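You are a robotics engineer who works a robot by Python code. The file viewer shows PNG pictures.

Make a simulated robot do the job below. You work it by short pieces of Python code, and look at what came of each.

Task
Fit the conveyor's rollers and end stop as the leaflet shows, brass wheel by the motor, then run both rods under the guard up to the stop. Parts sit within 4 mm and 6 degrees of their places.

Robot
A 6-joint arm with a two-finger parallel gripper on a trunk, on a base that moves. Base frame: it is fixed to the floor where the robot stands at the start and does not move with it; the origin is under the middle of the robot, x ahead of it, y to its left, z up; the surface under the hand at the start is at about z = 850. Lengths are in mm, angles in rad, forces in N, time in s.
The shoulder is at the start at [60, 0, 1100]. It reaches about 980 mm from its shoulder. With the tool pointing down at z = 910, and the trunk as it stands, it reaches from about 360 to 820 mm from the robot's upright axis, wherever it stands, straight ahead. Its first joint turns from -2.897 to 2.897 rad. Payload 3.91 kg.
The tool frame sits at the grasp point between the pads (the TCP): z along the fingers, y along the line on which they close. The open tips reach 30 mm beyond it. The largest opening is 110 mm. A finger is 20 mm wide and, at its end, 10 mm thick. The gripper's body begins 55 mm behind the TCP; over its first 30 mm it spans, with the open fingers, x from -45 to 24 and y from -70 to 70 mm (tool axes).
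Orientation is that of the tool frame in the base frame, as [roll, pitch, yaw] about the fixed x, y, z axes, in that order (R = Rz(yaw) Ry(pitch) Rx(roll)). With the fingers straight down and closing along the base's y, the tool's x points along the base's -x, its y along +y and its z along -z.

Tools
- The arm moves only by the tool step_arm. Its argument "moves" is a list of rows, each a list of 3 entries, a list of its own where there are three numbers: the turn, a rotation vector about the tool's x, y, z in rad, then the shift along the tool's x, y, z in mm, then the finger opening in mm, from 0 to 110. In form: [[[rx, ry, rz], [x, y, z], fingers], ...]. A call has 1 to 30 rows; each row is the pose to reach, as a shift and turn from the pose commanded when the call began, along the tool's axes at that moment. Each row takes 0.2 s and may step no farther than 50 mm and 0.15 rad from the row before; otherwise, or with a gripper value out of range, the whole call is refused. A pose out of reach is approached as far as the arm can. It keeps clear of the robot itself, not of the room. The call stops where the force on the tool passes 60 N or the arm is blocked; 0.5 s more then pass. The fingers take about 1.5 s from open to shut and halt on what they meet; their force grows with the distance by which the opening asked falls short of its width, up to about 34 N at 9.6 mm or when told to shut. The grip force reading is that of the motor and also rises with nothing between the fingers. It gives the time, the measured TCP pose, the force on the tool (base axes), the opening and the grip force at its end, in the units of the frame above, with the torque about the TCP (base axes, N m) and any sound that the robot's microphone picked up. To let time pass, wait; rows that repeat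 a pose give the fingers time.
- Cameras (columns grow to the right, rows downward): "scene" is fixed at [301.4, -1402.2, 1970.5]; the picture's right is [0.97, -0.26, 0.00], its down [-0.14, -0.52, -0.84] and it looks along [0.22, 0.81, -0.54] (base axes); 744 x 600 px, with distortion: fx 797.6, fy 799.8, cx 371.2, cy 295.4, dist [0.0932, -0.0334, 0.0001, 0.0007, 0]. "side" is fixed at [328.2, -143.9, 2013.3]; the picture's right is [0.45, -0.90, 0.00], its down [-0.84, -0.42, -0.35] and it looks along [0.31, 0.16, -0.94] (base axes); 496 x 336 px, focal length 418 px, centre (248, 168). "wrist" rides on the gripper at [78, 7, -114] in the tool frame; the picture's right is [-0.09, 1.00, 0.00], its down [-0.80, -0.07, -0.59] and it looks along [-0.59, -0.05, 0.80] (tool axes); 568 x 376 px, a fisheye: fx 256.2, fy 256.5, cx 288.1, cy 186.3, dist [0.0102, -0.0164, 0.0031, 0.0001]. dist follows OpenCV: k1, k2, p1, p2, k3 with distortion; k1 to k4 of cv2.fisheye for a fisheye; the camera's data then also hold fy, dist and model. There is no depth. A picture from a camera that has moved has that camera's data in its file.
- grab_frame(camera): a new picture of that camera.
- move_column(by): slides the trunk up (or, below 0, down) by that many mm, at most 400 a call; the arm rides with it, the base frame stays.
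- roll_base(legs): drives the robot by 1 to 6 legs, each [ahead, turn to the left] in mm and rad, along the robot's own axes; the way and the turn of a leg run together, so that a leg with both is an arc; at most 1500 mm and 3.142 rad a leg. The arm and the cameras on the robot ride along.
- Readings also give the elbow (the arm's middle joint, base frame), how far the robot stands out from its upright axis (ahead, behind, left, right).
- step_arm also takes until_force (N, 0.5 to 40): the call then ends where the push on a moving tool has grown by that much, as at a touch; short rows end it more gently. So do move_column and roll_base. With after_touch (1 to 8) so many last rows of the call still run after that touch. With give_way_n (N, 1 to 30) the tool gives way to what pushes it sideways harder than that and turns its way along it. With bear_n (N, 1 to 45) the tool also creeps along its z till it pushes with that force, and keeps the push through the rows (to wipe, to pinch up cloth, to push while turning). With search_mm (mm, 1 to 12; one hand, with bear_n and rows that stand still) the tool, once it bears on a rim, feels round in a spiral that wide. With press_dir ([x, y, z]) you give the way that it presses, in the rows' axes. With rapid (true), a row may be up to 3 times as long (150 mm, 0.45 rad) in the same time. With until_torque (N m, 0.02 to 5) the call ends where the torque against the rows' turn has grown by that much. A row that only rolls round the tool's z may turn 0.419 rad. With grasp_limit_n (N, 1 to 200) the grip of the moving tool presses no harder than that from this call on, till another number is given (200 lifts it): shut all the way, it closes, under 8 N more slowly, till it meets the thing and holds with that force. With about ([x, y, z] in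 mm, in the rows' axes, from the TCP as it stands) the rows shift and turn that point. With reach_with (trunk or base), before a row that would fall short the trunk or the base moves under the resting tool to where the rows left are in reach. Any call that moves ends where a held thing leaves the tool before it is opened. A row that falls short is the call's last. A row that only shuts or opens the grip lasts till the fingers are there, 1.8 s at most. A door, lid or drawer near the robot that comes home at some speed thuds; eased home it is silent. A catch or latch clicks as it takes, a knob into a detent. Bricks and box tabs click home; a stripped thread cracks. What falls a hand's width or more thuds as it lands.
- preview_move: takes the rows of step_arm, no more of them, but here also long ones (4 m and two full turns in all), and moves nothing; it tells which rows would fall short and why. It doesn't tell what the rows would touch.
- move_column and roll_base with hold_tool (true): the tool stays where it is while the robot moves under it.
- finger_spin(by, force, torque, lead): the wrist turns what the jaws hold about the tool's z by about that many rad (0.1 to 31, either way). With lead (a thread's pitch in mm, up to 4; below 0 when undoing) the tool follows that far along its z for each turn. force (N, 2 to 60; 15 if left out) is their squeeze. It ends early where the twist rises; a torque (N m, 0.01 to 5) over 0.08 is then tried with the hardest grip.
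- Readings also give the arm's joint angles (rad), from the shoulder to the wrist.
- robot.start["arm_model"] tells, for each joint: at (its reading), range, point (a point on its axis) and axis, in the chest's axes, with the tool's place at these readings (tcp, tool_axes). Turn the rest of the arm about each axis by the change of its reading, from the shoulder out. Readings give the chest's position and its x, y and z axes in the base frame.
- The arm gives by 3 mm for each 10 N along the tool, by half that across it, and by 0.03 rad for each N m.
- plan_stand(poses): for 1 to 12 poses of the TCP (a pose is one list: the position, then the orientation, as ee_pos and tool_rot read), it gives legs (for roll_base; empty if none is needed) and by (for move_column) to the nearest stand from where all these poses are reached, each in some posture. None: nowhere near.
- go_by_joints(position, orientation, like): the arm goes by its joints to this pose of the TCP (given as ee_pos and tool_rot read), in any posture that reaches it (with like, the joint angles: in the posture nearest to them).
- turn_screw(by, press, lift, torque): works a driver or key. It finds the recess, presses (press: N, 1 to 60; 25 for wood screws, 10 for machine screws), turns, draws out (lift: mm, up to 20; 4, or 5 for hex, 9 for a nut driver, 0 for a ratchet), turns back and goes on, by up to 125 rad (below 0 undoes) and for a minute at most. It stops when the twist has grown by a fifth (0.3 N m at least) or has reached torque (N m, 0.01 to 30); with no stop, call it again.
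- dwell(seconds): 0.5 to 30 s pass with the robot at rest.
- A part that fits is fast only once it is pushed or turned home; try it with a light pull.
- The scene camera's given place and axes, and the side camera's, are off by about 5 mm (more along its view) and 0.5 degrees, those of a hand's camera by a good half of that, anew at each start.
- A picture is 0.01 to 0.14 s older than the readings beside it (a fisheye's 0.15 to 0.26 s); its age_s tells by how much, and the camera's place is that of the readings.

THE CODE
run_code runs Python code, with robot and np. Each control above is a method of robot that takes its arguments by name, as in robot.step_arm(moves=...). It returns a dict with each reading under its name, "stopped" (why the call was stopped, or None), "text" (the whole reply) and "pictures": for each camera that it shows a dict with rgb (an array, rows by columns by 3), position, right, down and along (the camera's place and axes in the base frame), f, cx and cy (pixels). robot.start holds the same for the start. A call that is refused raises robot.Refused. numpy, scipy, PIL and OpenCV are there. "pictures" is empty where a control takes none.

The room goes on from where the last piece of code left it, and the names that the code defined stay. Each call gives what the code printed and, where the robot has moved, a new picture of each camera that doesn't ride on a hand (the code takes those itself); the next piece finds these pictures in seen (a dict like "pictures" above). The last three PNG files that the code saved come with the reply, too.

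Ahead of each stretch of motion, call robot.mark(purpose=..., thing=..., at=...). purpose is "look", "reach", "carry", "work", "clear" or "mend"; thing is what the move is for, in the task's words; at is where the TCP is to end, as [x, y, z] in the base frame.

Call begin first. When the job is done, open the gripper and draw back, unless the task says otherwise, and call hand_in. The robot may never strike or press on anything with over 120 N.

Request:
begin()

```text
The code runs in /workdir/runs/start0.
clock: 0.0
ee_pos: [373.5, 214.3, 1145.7]
tool_rot: [-3.141, -0.001, -3.141]
force: [0.0, 1.3, 0.3]
ft_torque: [-0.01, 0.0, 0.05]
width: 110.0
grasp_force: 0.0
joint angles: [-0.599, 0.0, 0.0, 2.086, 0.0, 1.058, 0.599]
elbow: [92.2, 17.5, 1500.3]
trunk travel left (down, up): [-525.0, 85.0]
robot x, y, heading: [1.3, -4.3, 0.003]
stands out: [429.0, 260.0, 283.0, 263.0]
chest position: [0.4, -0.1, 1100.9]
chest axes: [[1.0, 0.0, 0.0], [0.0, 1.0, 0.0], [0.0, 0.0, 1.0]]
at 0 s; pictures: scene, side
```

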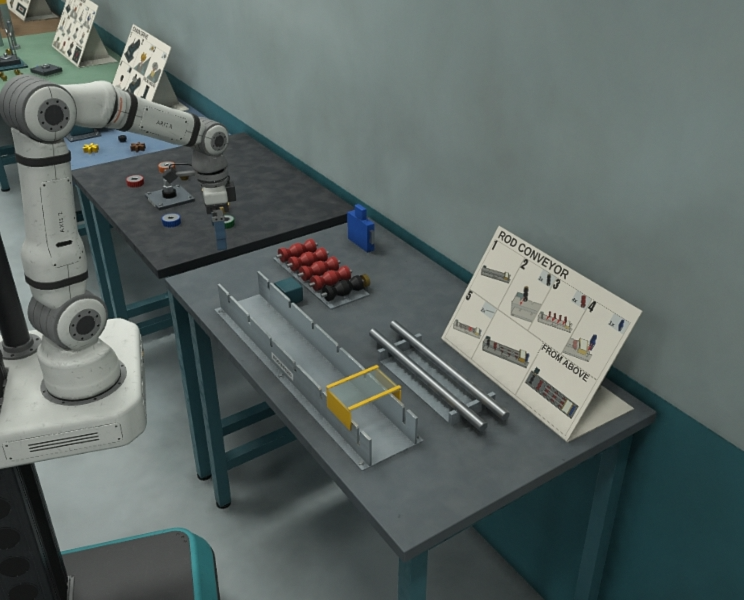

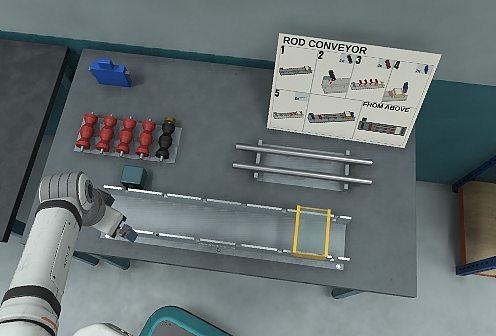

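```python
from PIL import Image
import cv2
s=robot.start
print(s.keys())
print(s['arm_model'])
for k,p in s['pictures'].items():
    print(k,{a:(b if a!='rgb' else b.shape) for a,b in p.items()})
w=robot.grab_frame(camera='wrist')
print(w['text'])
p=w['pictures']['wrist']
print({a:(b if a!='rgb' else b.shape) for a,b in p.items()})
def crop(p,box,sc,name):
    im=Image.fromarray(p['rgb']).crop(box)
    im=im.resize((int(im.width*sc),int(im.height*sc)),Image.LANCZOS); im.save(name)
crop(s['pictures']['scene'],(430,210,660,450),5,'a.png')
crop(s['pictures']['side'],(255,25,450,155),6,'b.png')
crop(p,(0,0,568,376),2,'c.png')
```

```text
dict_keys(['stopped', 'text', 'clock', 'ee_pos', 'tool_rot', 'force', 'ft_torque', 'width', 'grasp_force', 'joint angles', 'elbow', 'trunk travel left (down, up)', 'robot x, y, heading', 'stands out', 'chest position', 'chest axes', 'pictures', 'arm_model'])
{'at': [-0.59847, -0.00035, 0.0, 2.08497, -0.00017, 1.05697, 0.59847], 'range': [[-2.86234, 2.86234], [-1.46608, 2.05949], [0.0, 0.0], [0.03491, 2.56563], [-2.86234, 2.86234], [-2.00713, 2.00713], [-3.00197, 3.00197]], 'point': [[60.0, 0.0, -159.8], [60.0, 0.0, 0.2], [59.9, -0.1, 120.2], [91.0, 21.1, 400.2], [191.6, 89.7, 374.9], [372.6, 213.2, 251.3], [372.6, 213.2, 181.3]], 'axis': [[0.0, 0.0, -1.0], [-0.5634, 0.8262, 0.0], [0.0, 0.0, 0.0], [-0.5634, 0.8262, 0.0], [0.7195, 0.4907, -0.4914], [-0.5634, 0.8262, -0.0001], [0.0001, 0.0, -1.0]], 'slides': [False, False, False, False, False, False, False], 'tcp': [372.6, 213.2, 46.3], 'tool_axes': [[-1.0, 0.0, -0.0001], [0.0, 1.0, 0.0], [0.0001, 0.0, -1.0]]}
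scene {'position': array([  301.4, -1402.2,  1970.5]), 'right': array([ 0.9651, -0.2618,  0.    ]), 'down': array([-0.1418, -0.5226, -0.8407]), 'along': array([ 0.2201,  0.8114, -0.5415]), 'f': 797.6, 'cx': 371.2, 'cy': 295.4, 'fy': 799.8, 'dist': array([ 0.0932, -0.0334,  0.0001,  0.0007,  0.    ]), 'model': 'radial', 'age_s': 0.041, 'rgb': (600, 744, 3)}
wrist {'position': array([ 295.8,  219.7, 1261. ]), 'right': array([ 8.720e-02,  9.962e-01, -3.000e-04]), 'down': array([ 0.8005, -0.07  ,  0.5952]), 'along': array([ 0.5929, -0.0521, -0.8036]), 'f': 256.2, 'cx': 288.1, 'cy': 186.3, 'fy': 256.5, 'dist': array([ 0.0102, -0.0164,  0.0031,  0.0001]), 'model': 'fisheye', 'age_s': 0.227, 'rgb': (376, 568, 3)}
side {'position': array([ 328.2, -143.9, 2013.3]), 'right': array([ 0.446 , -0.8951,  0.    ]), 'down': array([-0.8385, -0.4178, -0.3497]), 'along': array([ 0.313 ,  0.156 , -0.9368]), 'f': 418.5, 'cx': 248.0, 'cy': 168.0, 'age_s': 0.044, 'rgb': (336, 496, 3)}
taken
{'position': array([ 295.8,  219.7, 1261. ]), 'right': array([ 8.720e-02,  9.962e-01, -3.000e-04]), 'down': array([ 0.8005, -0.07  ,  0.5952]), 'along': array([ 0.5929, -0.0521, -0.8036]), 'f': 256.2, 'cx': 288.1, 'cy': 186.3, 'fy': 256.5, 'dist': array([ 0.0102, -0.0164,  0.0031,  0.0001]), 'model': 'fisheye', 'age_s': 0.227, 'rgb': (376, 568, 3)}
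at 0 s; pictures: a.png, b.png, c.png
```

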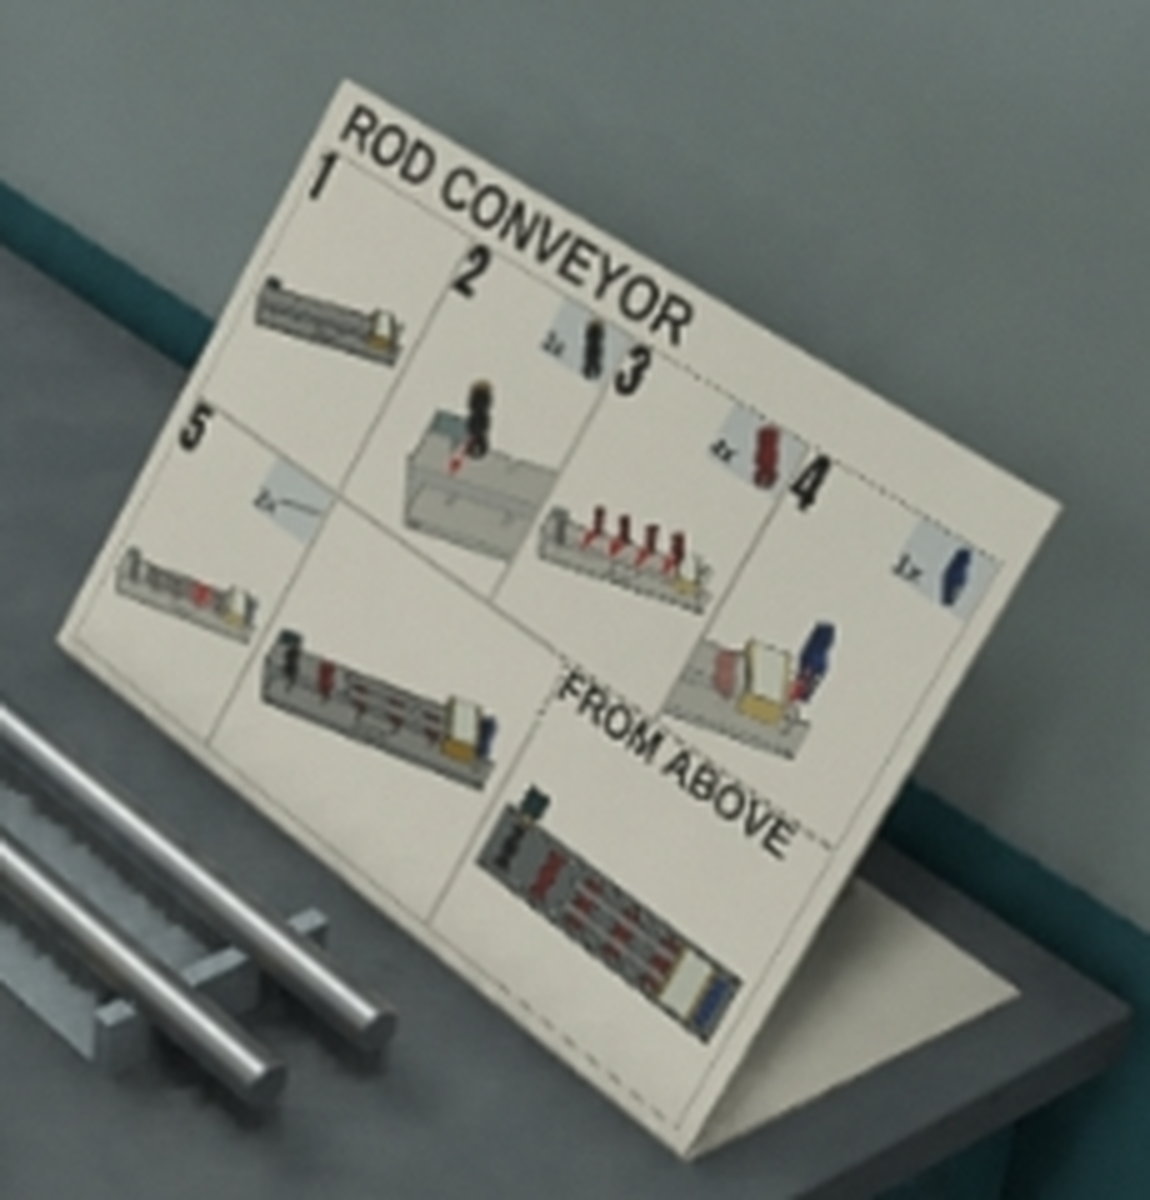

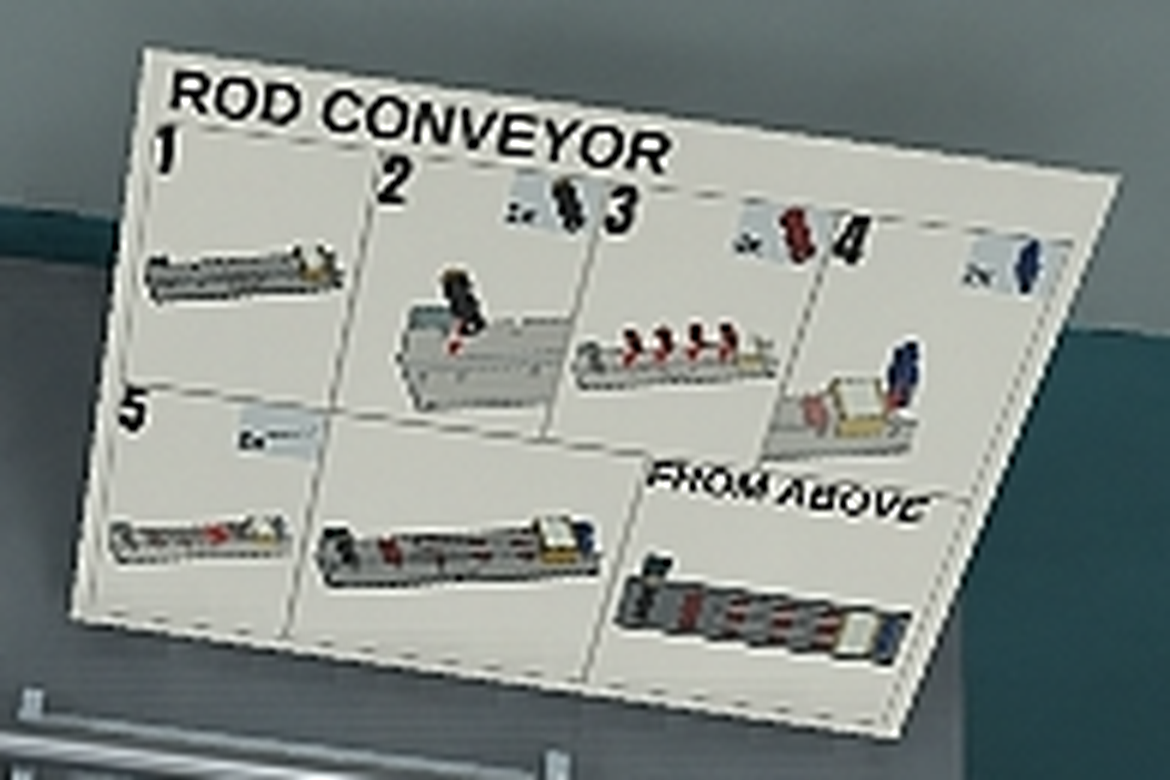

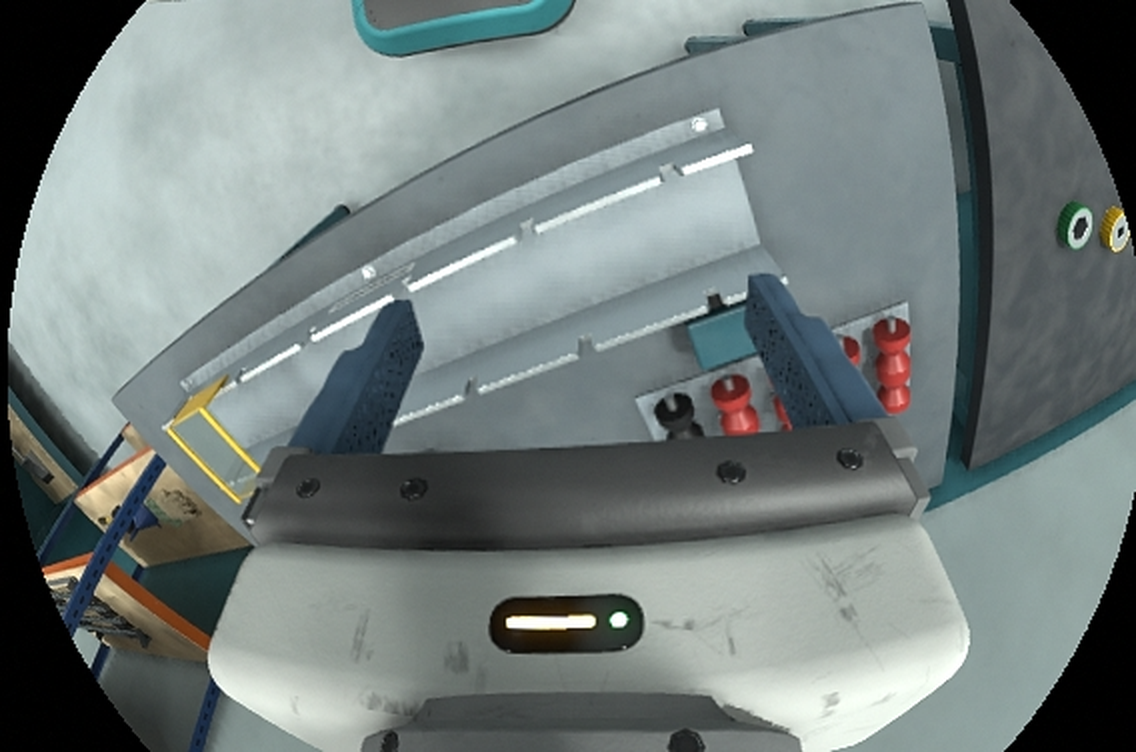

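```python
def grab(cam,n=1):
    ps=[robot.grab_frame(camera=cam)['pictures'][cam] for i in range(n)]
    p=dict(ps[-1]); p['rgb']=np.clip(np.mean([q['rgb'].astype(float) for q in ps],0)+.5,0,255).astype(np.uint8)
    return p
S0=grab('scene',6); D0=grab('side',6); W0=grab('wrist',4)
print(np.abs(S0['rgb'].astype(float)-s['pictures']['scene']['rgb']).mean())
crop(S0,(200,190,400,350),6,'a.png')
crop(S0,(300,300,520,480),6,'b.png')
crop(D0,(60,45,230,210),7,'c.png')
```

```text
0.621615890083632
at 0 s; pictures: a.png, b.png, c.png
```

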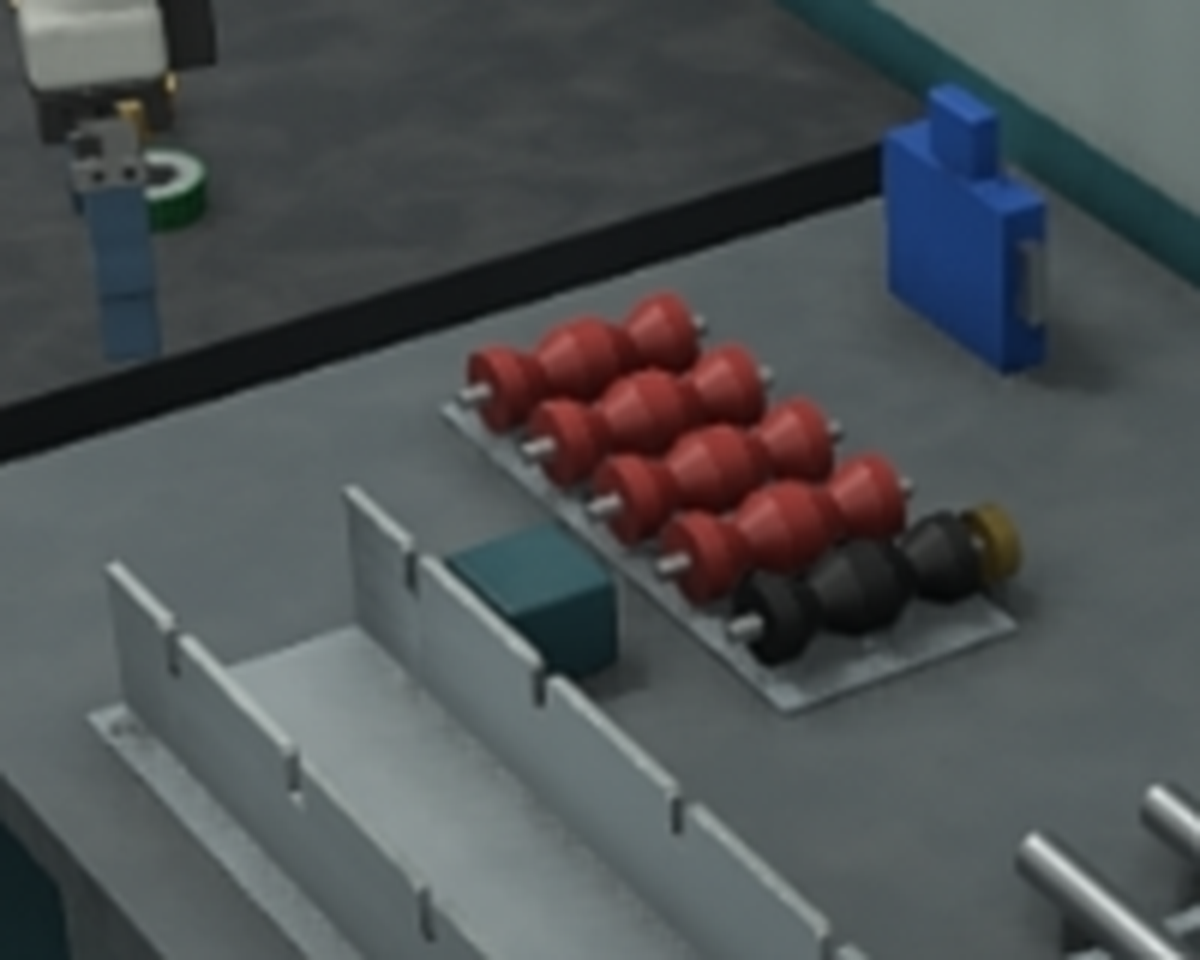

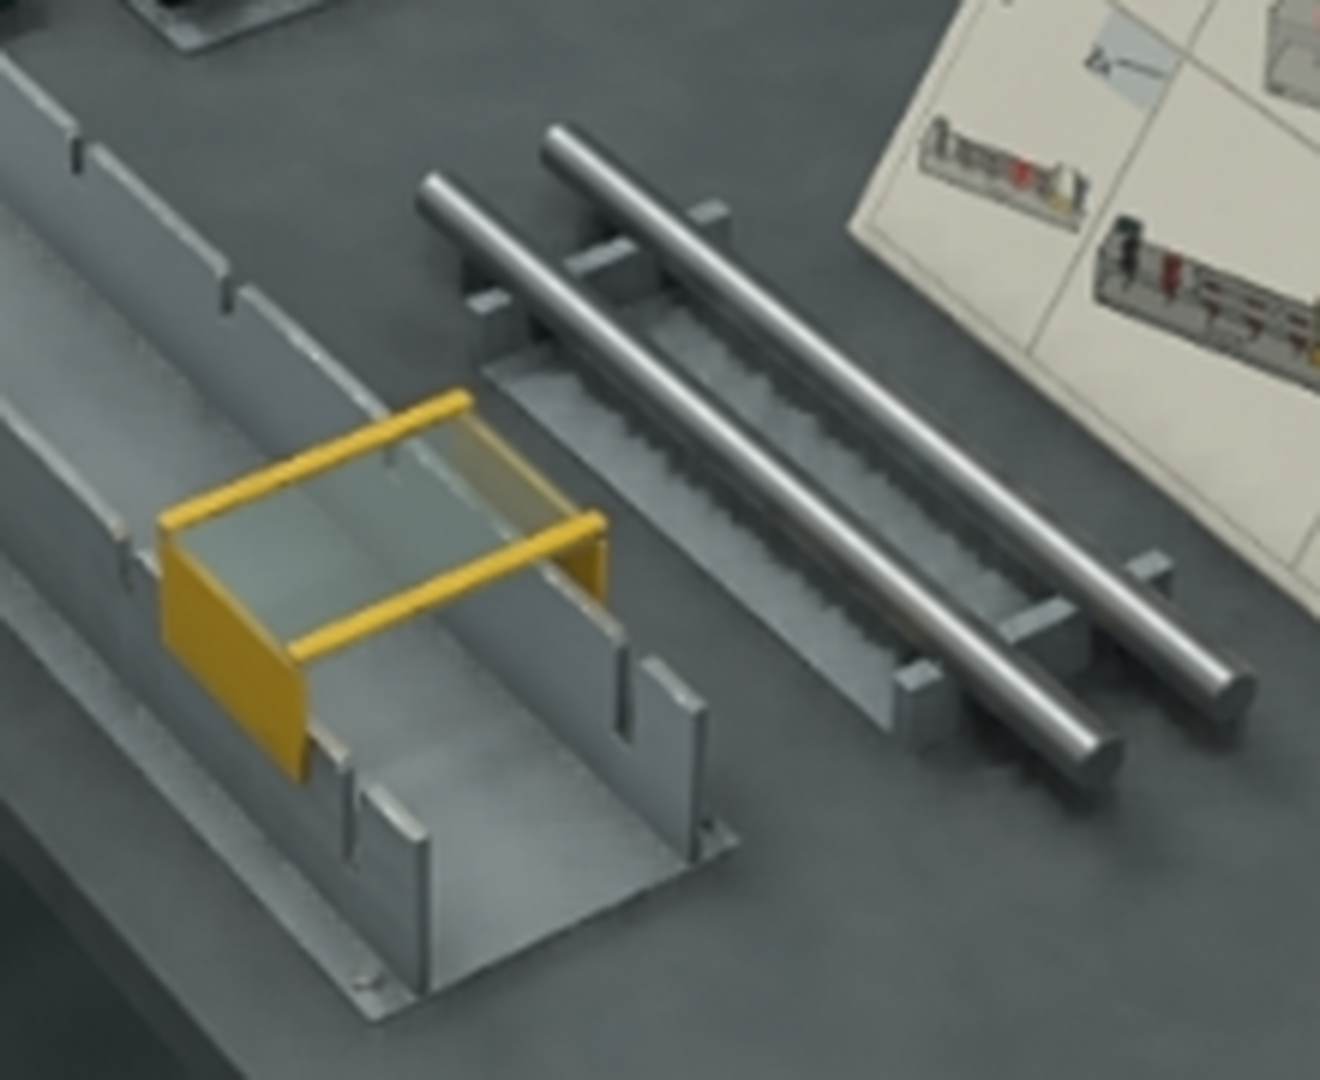

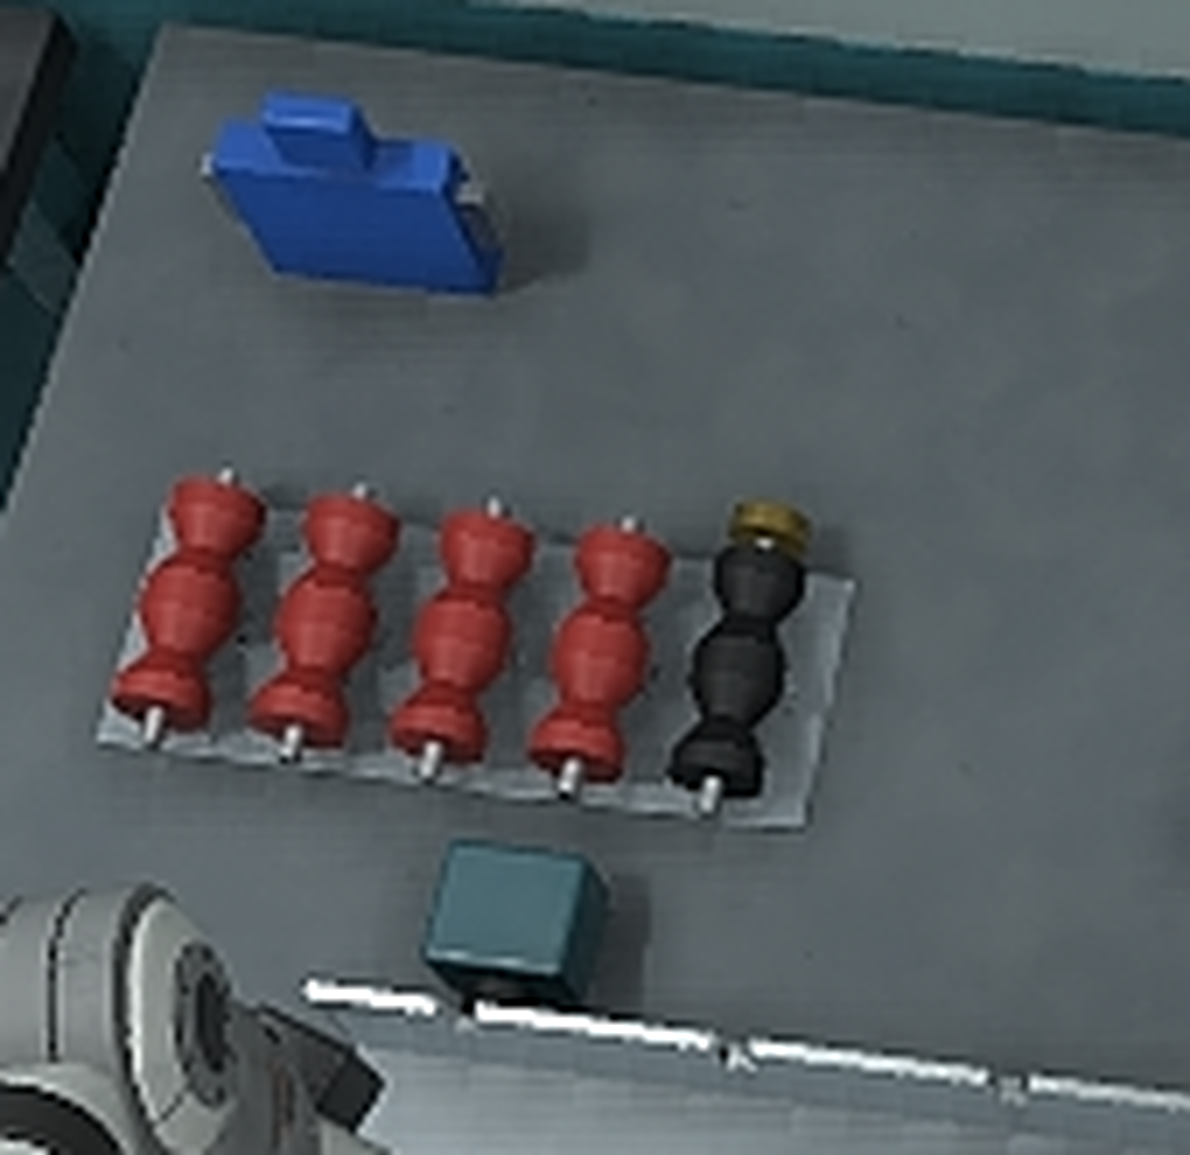

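```python
crop(D0,(90,160,250,270),8,'a.png')
crop(D0,(220,125,390,285),8,'b.png')
crop(W0,(170,30,470,240),5,'c.png')
```

```text
at 0 s; pictures: a.png, b.png, c.png
```

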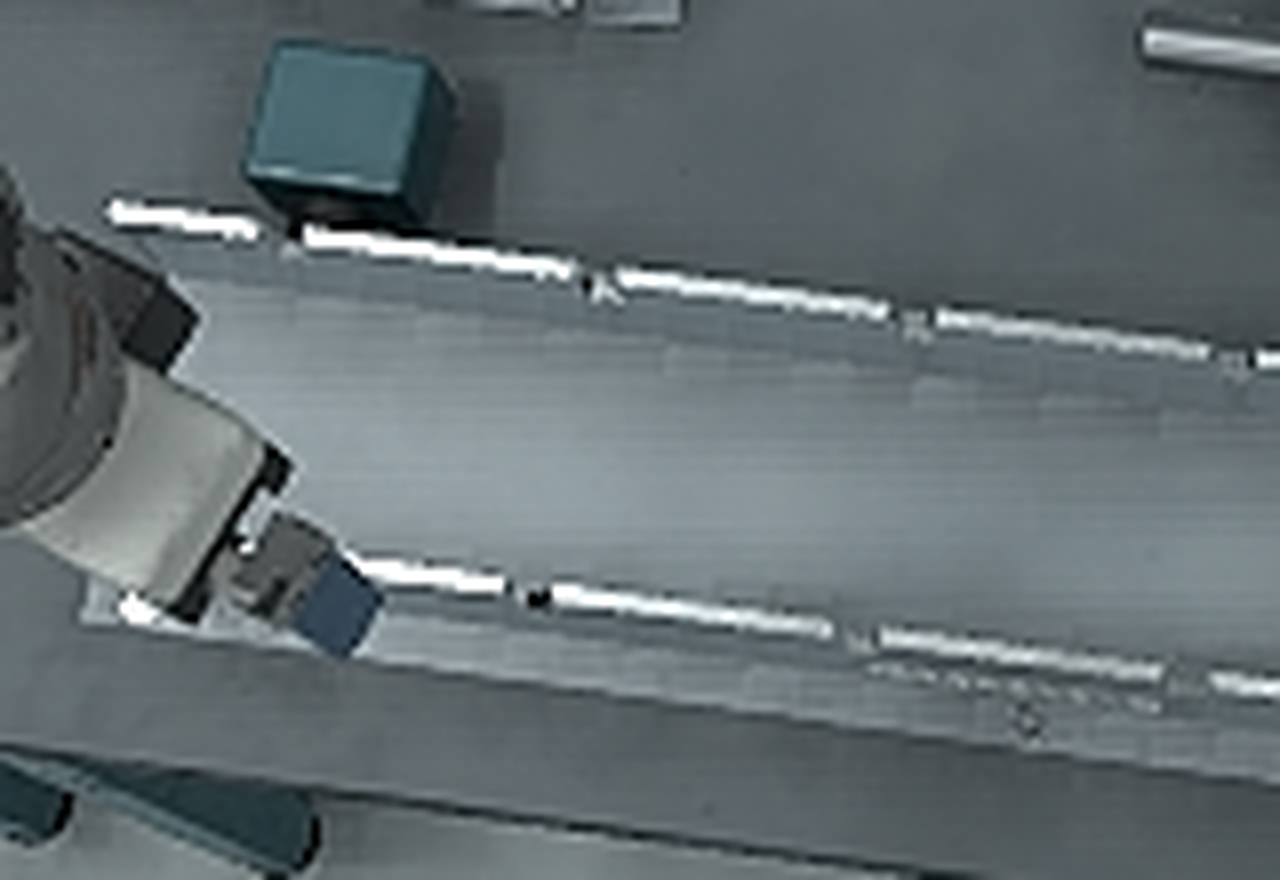

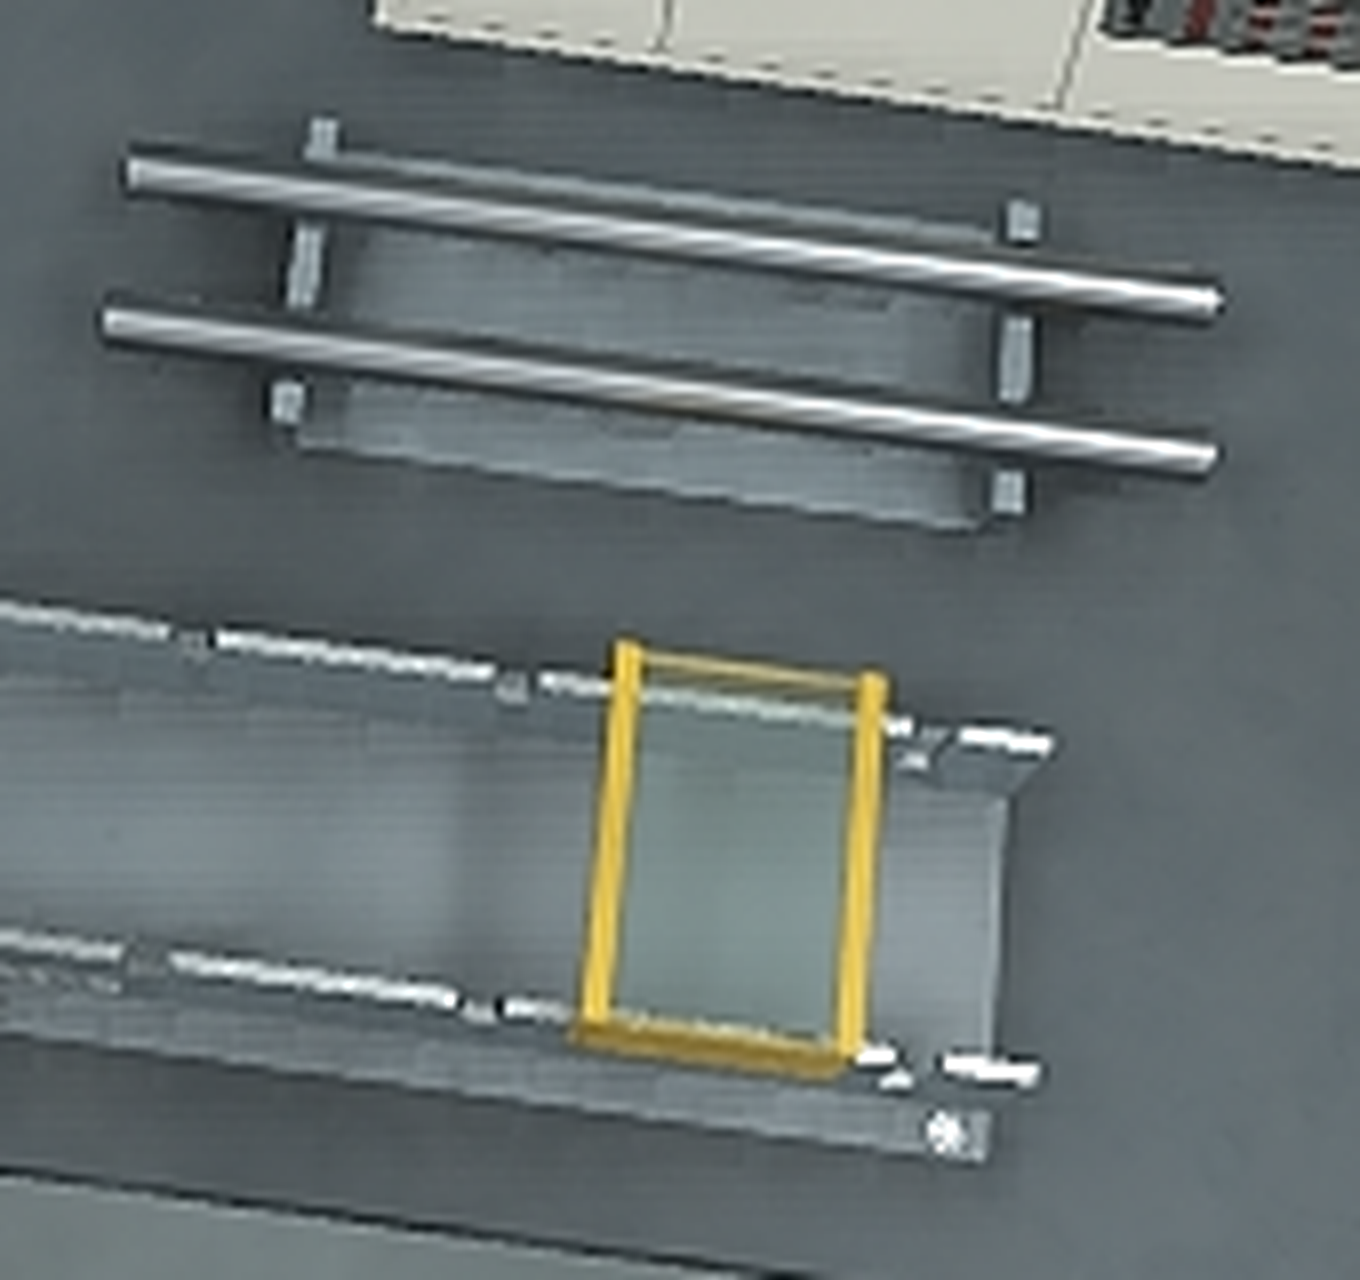

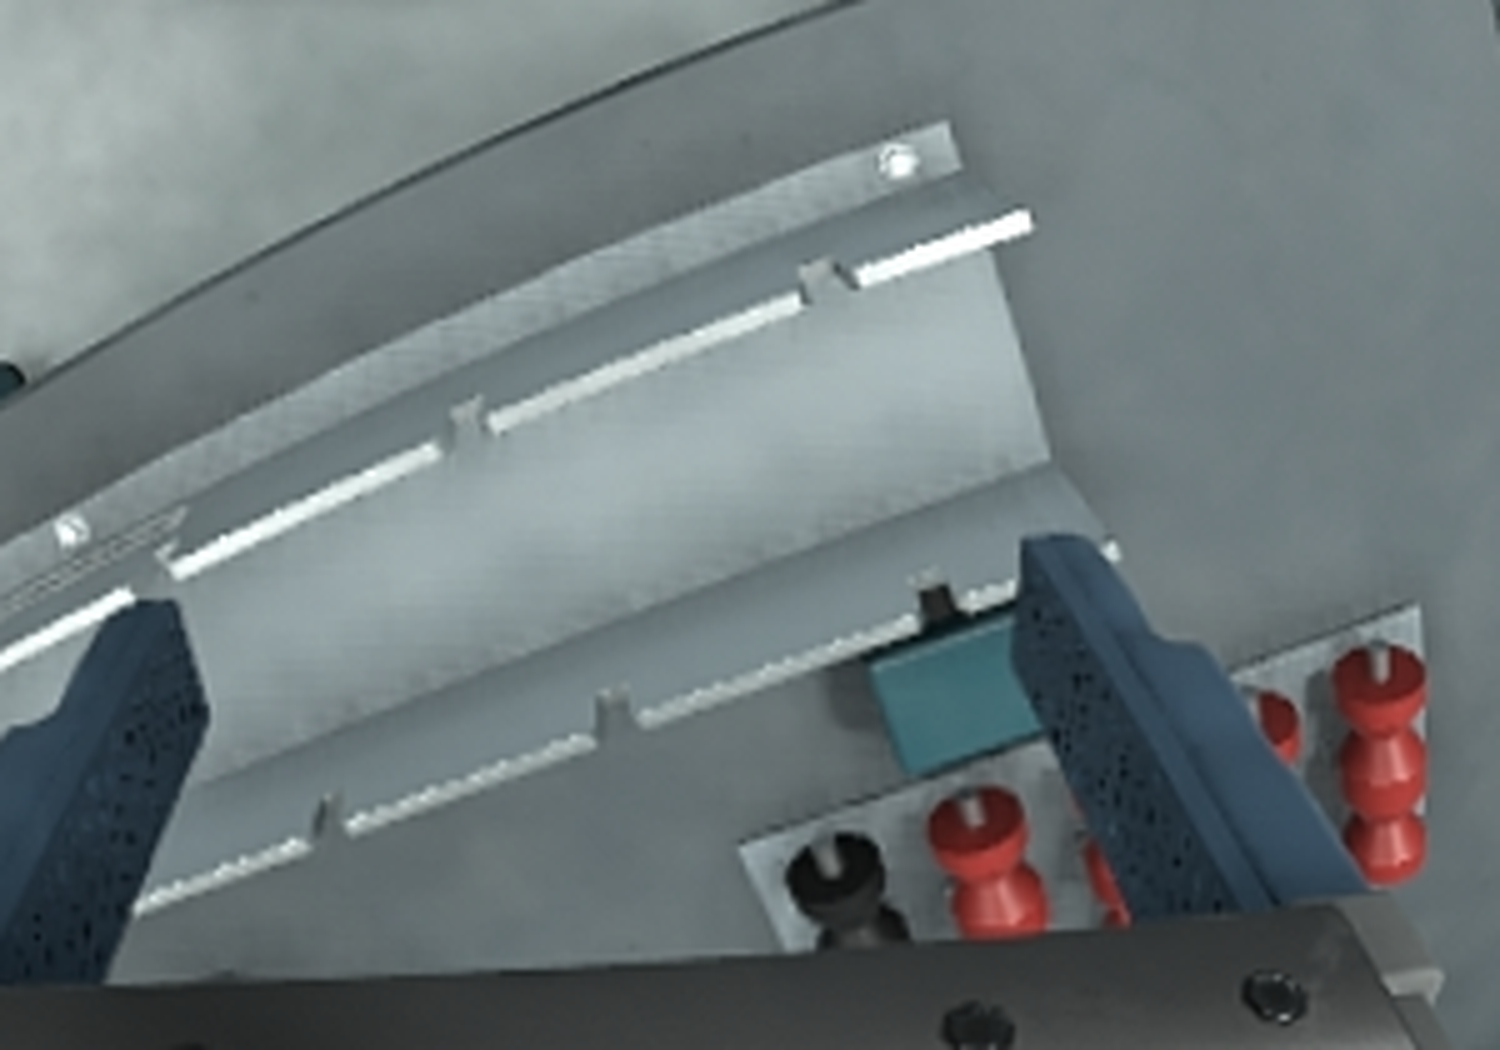

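```python
from scipy.spatial.transform import Rotation as Rot
from scipy.optimize import least_squares
np.set_printoptions(precision=2,suppress=True,linewidth=160)
def camR(p):
    R=np.array([p['right'],p['down'],p['along']],float).T
    u,_,vt=np.linalg.svd(R); return u@vt
def KK(p): return np.array([[p['f'],0,p['cx']],[0,p.get('fy',p['f']),p['cy']],[0,0,1.]])
def projc(p,Xc):
    Xc=np.atleast_2d(Xc); m=p.get('model'); fx=p['f']; fy=p.get('fy',fx)
    if m=='fisheye':
        r=np.hypot(Xc[:,0],Xc[:,1])+1e-12; th=np.arctan2(r,Xc[:,2]); k=p['dist']
        td=th*(1+k[0]*th**2+k[1]*th**4+k[2]*th**6+k[3]*th**8)
        x=Xc[:,0]/r*td; y=Xc[:,1]/r*td
    else:
        x=Xc[:,0]/Xc[:,2]; y=Xc[:,1]/Xc[:,2]
        if m=='radial':
            k1,k2,p1,p2,k3=p['dist']; r2=x*x+y*y; d=1+k1*r2+k2*r2**2+k3*r2**3
            x,y=x*d+2*p1*x*y+p2*(r2+2*x*x), y*d+p1*(r2+2*y*y)+2*p2*x*y
    return np.stack([fx*x+p['cx'],fy*y+p['cy']],1)
def proj(p,X):
    return projc(p,(np.atleast_2d(X)-p['position'])@camR(p))
def ray(p,uv):
    uv=np.array(uv,float).reshape(1,1,2); m=p.get('model')
    if m=='fisheye': n=cv2.fisheye.undistortPoints(uv,KK(p),np.array(p['dist']))[0,0]
    elif m=='radial': n=cv2.undistortPoints(uv,KK(p),np.array(p['dist']))[0,0]
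    else: n=(uv[0,0]-[p['cx'],p['cy']])/p['f']
    d=camR(p)@np.array([n[0],n[1],1]); return d/np.linalg.norm(d)
def onz(p,uv,z):
    d=ray(p,uv); return p['position']+d*(z-p['position'][2])/d[2]
def tri(obs):
    A=np.zeros((3,3)); b=np.zeros(3)
    for p,uv in obs:
        d=ray(p,uv); M=np.eye(3)-np.outer(d,d); A+=M; b+=M@p['position']
    X=np.linalg.solve(A,b)
    return X,[ (proj(p,X)[0]-uv).round(1).tolist() for p,uv in obs]
def cp(x0,y0,sc): return lambda X,Y: np.array([x0+X/sc-.5,y0+Y/sc-.5])
sa=cp(200,190,6); sb=cp(300,300,6); dc=cp(60,45,7); da=cp(90,160,8); db=cp(220,125,8); wc=cp(170,30,5)
pts={
'nearTopStart':dict(S=sa(113,565),W=wc(1031,218)),
'farTopStart':dict(S=sa(351,488),D=da(108,210),W=wc(1119,547)),
'n1':dict(S=sa(177,632),W=wc(829,288)),
'f1':dict(S=sa(418,549),D=da(281,232),W=wc(941,614)),
'n2':dict(S=sa(297,758),D=da(529,590),W=wc(465,438)),
'f2':dict(S=sa(546,670),D=da(595,272),W=wc(617,731)),
'n3':dict(S=sa(430,897),D=da(856,633),W=wc(153,585)),
'f3':dict(S=sa(685,800),D=da(913,314),W=wc(328,837)),
'f4':dict(S=sb(235,277),D=db(192,634)),
'n5':dict(S=sb(130,540),D=db(481,1002)),
'fs':dict(S=sb(634,645),D=db(936,730)),
'ns':dict(S=sb(356,772),D=db(920,1059)),
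'farTopEnd':dict(S=sb(699,707),D=db(1053,745)),
'nearTopEnd':dict(S=sb(422,835),D=db(1040,1074)),
'baseNearEnd':dict(S=sb(376,1019),D=db(986,1160)),
'baseNearStart':dict(S=sa(87,716),D=da(80,622),W=wc(948,121)),
'trayA':dict(S=sa(441,408),D=dc(96,741),W=wc(1418,605)),
'trayB':dict(S=sa(787,711),D=dc(805,826),W=wc(739,845)),
'trayC':dict(S=sa(1018,626),D=dc(853,581)),
'pinK':dict(S=sa(734,631),D=dc(707,806),W=wc(824,845)),
'pinR4':dict(S=sa(662,570),D=dc(568,789),W=wc(969,797)),
'pinR3':dict(S=sa(593,511),D=dc(428,771)),
'pinR2':dict(S=sa(528,454),D=dc(290,753)),
'pinR1':dict(S=sa(464,398),D=dc(151,736),W=wc(1381,650)),
'motorTopNearB':dict(S=sa(514,615),D=dc(559,973),W=wc(869,661)),
'motorTopFarB':dict(S=sa(613,581),D=dc(587,852),W=wc(911,777)),
'stopBotFrontR':dict(S=sa(1005,372),D=dc(494,294)),
'stopBotFrontL':dict(S=sa(889,290),D=dc(276,270)),
'stopTopFrontR':dict(S=sa(1003,216),D=dc(444,190)),
'stopTopFrontL':dict(S=sa(884,135),D=dc(213,165)),
'stopTopBackR':dict(S=sa(1046,203),D=dc(455,147)),
'tabTopFrontL':dict(S=sa(929,92),D=dc(262,124)),
'tabTopFrontR':dict(S=sa(969,120),D=dc(349,133)),
'tabTopBackR':dict(S=sa(997,112),D=dc(357,101)),
'guardNS':dict(S=sb(161,519),D=db(583,1017)),
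'guardFS':dict(S=sb(462,389),D=db(617,640)),
'guardFE':dict(S=sb(606,518),D=db(889,677)),
'guardNE':dict(S=sb(300,660),D=db(861,1054)),
'rod1End':dict(S=sb(1102,763),D=db(1214,456)),
'rod2End':dict(S=sb(1234,697),D=db(1219,299)),
'rod1Start':dict(S=sb(434,194),D=db(105,320)),
'rod2Start':dict(S=sb(559,145),D=db(128,170)),
}
cams=dict(S=S0,D=D0,W=W0)
for k,o in pts.items():
    X,e=tri([(cams[c],uv) for c,uv in o.items()]); print(k,X,e)
```

```text
nearTopStart [373.44 336.07 910.93] [[-1.4, 0.6], [0.4, 2.5]]
farTopStart [476.02 373.76 910.6 ] [[-2.1, 0.4], [1.6, -1.4], [1.1, 0.2]]
n1 [393.13 277.76 910.59] [[-1.3, 0.6], [0.5, 2.4]]
f1 [495.72 314.58 912.69] [[-2.1, 0.3], [1.8, -1.3], [1.1, -0.1]]
n2 [425.88 173.21 913.44] [[-2.2, -0.1], [1.8, -1.1], [1.4, -0.0]]
f2 [531.02 209.17 913.61] [[-2.1, -0.0], [2.0, -1.1], [1.4, -0.2]]
n3 [461.56  68.37 913.96] [[-2.2, -0.4], [2.1, -0.9], [1.5, -0.4]]
f3 [566.32 104.34 914.04] [[-2.2, -0.1], [1.9, -1.1], [1.2, -0.3]]
f4 [602.99   4.29 910.4 ] [[-2.0, 0.7], [0.8, -1.5]]
n5 [ 533.06 -136.67  912.6 ] [[-2.1, 0.6], [0.8, -1.5]]
fs [ 684.09 -235.39  912.99] [[-2.1, 0.9], [0.8, -1.5]]
ns [ 579.14 -272.1   914.4 ] [[-2.0, 0.7], [0.7, -1.4]]
farTopEnd [ 695.52 -272.3   914.96] [[-1.9, 0.8], [0.7, -1.3]]
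nearTopEnd [ 591.45 -308.42  916.82] [[-2.0, 0.7], [0.7, -1.4]]
baseNearEnd [ 573.78 -313.29  846.07] [[-2.4, 0.8], [0.8, -1.6]]
baseNearStart [352.15 329.96 843.94] [[-2.5, 0.3], [1.5, -1.4], [0.8, 0.7]]
trayA [539.89 550.72 842.16] [[-1.7, 0.2], [1.3, -1.5], [0.2, -0.5]]
trayB [639.67 252.96 845.77] [[-1.5, 0.3], [1.3, -0.7], [0.9, 0.1]]
trayC [752.34 296.36 841.39] [[-1.6, 0.7], [0.7, -1.3]]
pinK [624.04 286.01 868.19] [[-1.8, 0.2], [1.6, -0.9], [1.1, -0.0]]
pinR4 [604.94 343.63 867.31] [[-1.6, 0.1], [1.4, -1.1], [0.7, -0.3]]
pinR3 [586.07 405.17 863.14] [[-1.5, 0.5], [0.7, -1.2]]
pinR2 [567.03 462.34 862.8 ] [[-1.5, 0.4], [0.7, -1.3]]
pinR1 [547.47 518.67 864.5 ] [[-1.5, 0.1], [0.9, -1.4], [-0.2, -0.5]]
motorTopNearB [531.03 297.63 883.47] [[-2.3, 0.6], [1.6, -1.2], [1.1, 0.6]]
motorTopFarB [579.6  314.62 884.24] [[-1.2, -0.1], [1.3, -0.8], [0.7, -0.6]]
stopBotFrontR [806.5  518.86 838.3 ] [[-1.2, 0.5], [0.5, -1.0]]
stopBotFrontL [773.75 618.42 834.78] [[-1.2, 0.5], [0.5, -1.1]]
stopTopFrontR [806.56 518.95 921.99] [[-1.0, 0.5], [0.4, -0.9]]
stopTopFrontL [773.15 617.27 920.41] [[-1.0, 0.4], [0.4, -0.9]]
stopTopBackR [828.84 527.32 921.01] [[-1.2, 0.6], [0.5, -1.2]]
tabTopFrontL [786.75 585.79 955.87] [[-1.4, 0.7], [0.6, -1.4]]
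tabTopFrontR [797.46 548.4  958.28] [[-1.2, 0.6], [0.5, -1.1]]
tabTopBackR [812.82 554.79 957.34] [[-1.1, 0.6], [0.5, -1.1]]
guardNS [ 537.69 -167.87  945.22] [[-2.3, 0.7], [0.9, -1.7]]
guardFS [ 654.67 -126.87  945.48] [[-1.9, 0.7], [0.7, -1.4]]
guardFE [ 681.41 -211.8   949.43] [[-1.8, 0.7], [0.7, -1.3]]
guardNE [ 565.59 -251.11  946.79] [[-2.3, 0.7], [0.8, -1.6]]
rod1End [ 833.53 -289.74  873.79] [[-1.6, 0.8], [0.6, -1.1]]
rod2End [ 890.52 -269.92  873.5 ] [[-1.1, 0.6], [0.4, -0.8]]
rod1Start [704.37  91.84 869.26] [[-1.6, 0.6], [0.6, -1.2]]
rod2Start [761.77 111.68 868.83] [[-1.6, 0.7], [0.6, -1.3]]
at 0 s; pictures: none, as the robot has not moved
```

```python
def adj(p,d):
    q=dict(p); R=Rot.from_rotvec(d[3:6]).as_matrix()@camR(p)
    q['position']=p['position']+d[:3]; q['right'],q['down'],q['along']=R.T; return q
names=list(pts); X0=np.array([tri([(cams[c],uv) for c,uv in pts[k].items()])[0] for k in names])
tops=['nearTopStart','farTopStart','n1','f1','n2','f2','n3','f3','f4','n5','fs','ns','farTopEnd','nearTopEnd']
def res(x):
    cc={c:adj(cams[c],x[6*i:6*i+6]) for i,c in enumerate('SDW')}
    X=x[20:].reshape(-1,3); r=[]
    for i,(a,b) in enumerate([(5,.009),(5,.009),(2.5,.005)]):
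        r+=list(x[6*i:6*i+3]/a)+list(x[6*i+3:6*i+6]/b)
    for k,P in zip(names,X):
        for c,uv in pts[k].items(): r+=list((proj(cc[c],P)[0]-uv)/.4)
        if k in tops: r.append((P[2]-x[18])/.3)
        if k.startswith('stopBot'): r.append((P[2]-x[19])/.5)
        if k.startswith('tray') or k.startswith('base'): r.append((P[2]-x[19]-3.5)/1.)
    r.append((x[19]-850)/3)
    return np.array(r)
sol=least_squares(res,np.r_[np.zeros(18),915,845,X0.ravel()],x_scale='jac')
x=sol.x; print(sol.cost,len(sol.fun)-len(x)); print((x[:18].reshape(3,6)*[1,1,1,57.3,57.3,57.3]),x[18:20])
cal={c:x[6*i:6*i+6] for i,c in enumerate('SDW')}
cc={c:adj(cams[c],cal[c]) for c in 'SDW'}
P=dict(zip(names,x[20:].reshape(-1,3)))
d=(P['nearTopEnd']+P['farTopEnd']+P['fs']+P['ns']-P['nearTopStart']-P['farTopStart']-P['n1']-P['f1']); ang=np.arctan2(d[0],-d[1]); print(np.degrees(ang))
U=np.array([np.sin(ang),-np.cos(ang),0]); V=np.array([np.cos(ang),np.sin(ang),0]); Z=np.array([0,0,1.]); F=np.array([U,V,Z]).T
for k in names: print(k,P[k],P[k]@F)
for nm,c,uv in [('tab NL','S',(166,279)),('tab NR','S',(405,553)),('tab FR','S',(655,411)),('tab NR','D',(416,297)),('tab FL','D',(83,48))]:
    print(nm,onz(cc[c],uv,x[19])@F)
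crop(S0,(0,280,450,600),3,'a.png')
crop(W0,(130,0,500,120),4,'b.png')
crop(D0,(0,200,300,336),5,'c.png')
```

```text
21.647635449136637 90
[[-1.63  0.5   2.85  0.1   0.22  0.1 ]
 [ 4.87 -3.94 -4.39  0.16  0.1   0.12]
 [-0.81  0.86  0.64 -0.02 -0.05 -0.01]] [920.14 849.63]
19.006845169642297
nearTopStart [367.55 333.38 920.17] [-195.5   456.09  920.17]
farTopStart [470.97 368.94 920.14] [-195.44  565.45  920.14]
n1 [386.87 276.38 920.11] [-135.32  455.79  920.11]
f1 [491.3 311.8 920.2] [-134.8   566.06  920.2 ]
n2 [422.69 172.64 920.12] [-25.57 455.87 920.12]
f2 [526.76 207.98 920.17] [-25.09 565.78 920.17]
n3 [458.42  68.67 920.06] [ 84.38 455.79 920.06]
f3 [562.18 104.38 920.09] [ 84.4  565.53 920.09]
f4 [597.82   1.75 920.11] [193.04 565.8  920.11]
n5 [ 529.04 -137.05  920.14] [301.87 455.56 920.14]
fs [ 679.39 -234.65  920.1 ] [443.12 565.93 920.1 ]
ns [ 575.27 -270.71  920.16] [443.31 455.74 920.16]
farTopEnd [ 691.15 -270.51  920.18] [480.85 565.36 920.18]
nearTopEnd [ 588.03 -305.87  920.27] [480.71 456.36 920.27]
baseNearEnd [ 569.98 -311.88  852.65] [480.51 437.33 852.65]
baseNearStart [349.21 326.88 853.1 ] [-195.33  436.63  853.1 ]
trayA [533.9  542.78 853.47] [-339.31  681.57  853.47]
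trayB [634.01 251.38 853.13] [-31.19 681.31 853.13]
trayC [744.64 290.33 853.04] [-31.98 798.6  853.04]
pinK [618.34 283.68 875.84] [-66.83 677.01 875.84]
pinR4 [599.11 340.39 875.83] [-126.71  677.3   875.83]
pinR3 [579.68 397.25 875.51] [-186.8   677.45  875.51]
pinR2 [560.66 453.44 875.64] [-246.12  677.77  875.64]
pinR1 [541.17 511.04 876.02] [-306.93  678.1   876.02]
motorTopNearB [525.93 295.14 891.21] [-107.76  593.38  891.21]
motorTopFarB [574.16 311.87 892.56] [-107.87  644.43  892.56]
stopBotFrontR [797.87 510.86 849.71] [-223.16  920.74  849.71]
stopBotFrontL [764.18 606.3  849.59] [-324.37  919.98  849.59]
stopTopFrontR [797.14 508.48 935.01] [-221.14  919.28  935.01]
stopTopFrontL [763.69 604.77 934.35] [-323.07  919.02  934.35]
stopTopBackR [819.19 516.71 934.07] [-221.74  942.81  934.07]
tabTopFrontL [777.26 573.45 969.5 ] [-289.04  921.64  969.5 ]
tabTopFrontR [787.98 536.84 971.54] [-250.94  919.86  971.54]
tabTopBackR [803.13 543.15 970.61] [-251.97  936.23  970.61]
guardNS [ 533.91 -167.92  952.36] [332.65 450.12 952.36]
guardFS [ 649.82 -127.19  952.86] [331.89 572.97 952.86]
guardFE [ 676.72 -211.04  955.89] [419.93 571.09 955.89]
guardNE [ 561.89 -250.16  953.07] [419.51 449.78 953.07]
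rod1End [ 828.2  -287.7   879.12] [541.74 689.35 879.12]
rod2End [ 884.53 -267.99  878.81] [541.45 749.02 878.81]
rod1Start [698.05  88.96 878.72] [143.23 688.96 878.72]
rod2Start [754.93 108.61 878.38] [143.18 749.14 878.38]
tab NL [-405.34  393.88  849.63]
tab NR [684.21 391.19 849.63]
tab FR [ 680.58 1042.52  849.63]
tab NR [676.52 391.77 849.63]
tab FL [-411.34 1044.21  849.63]
at 0 s; pictures: a.png, b.png, c.png
```

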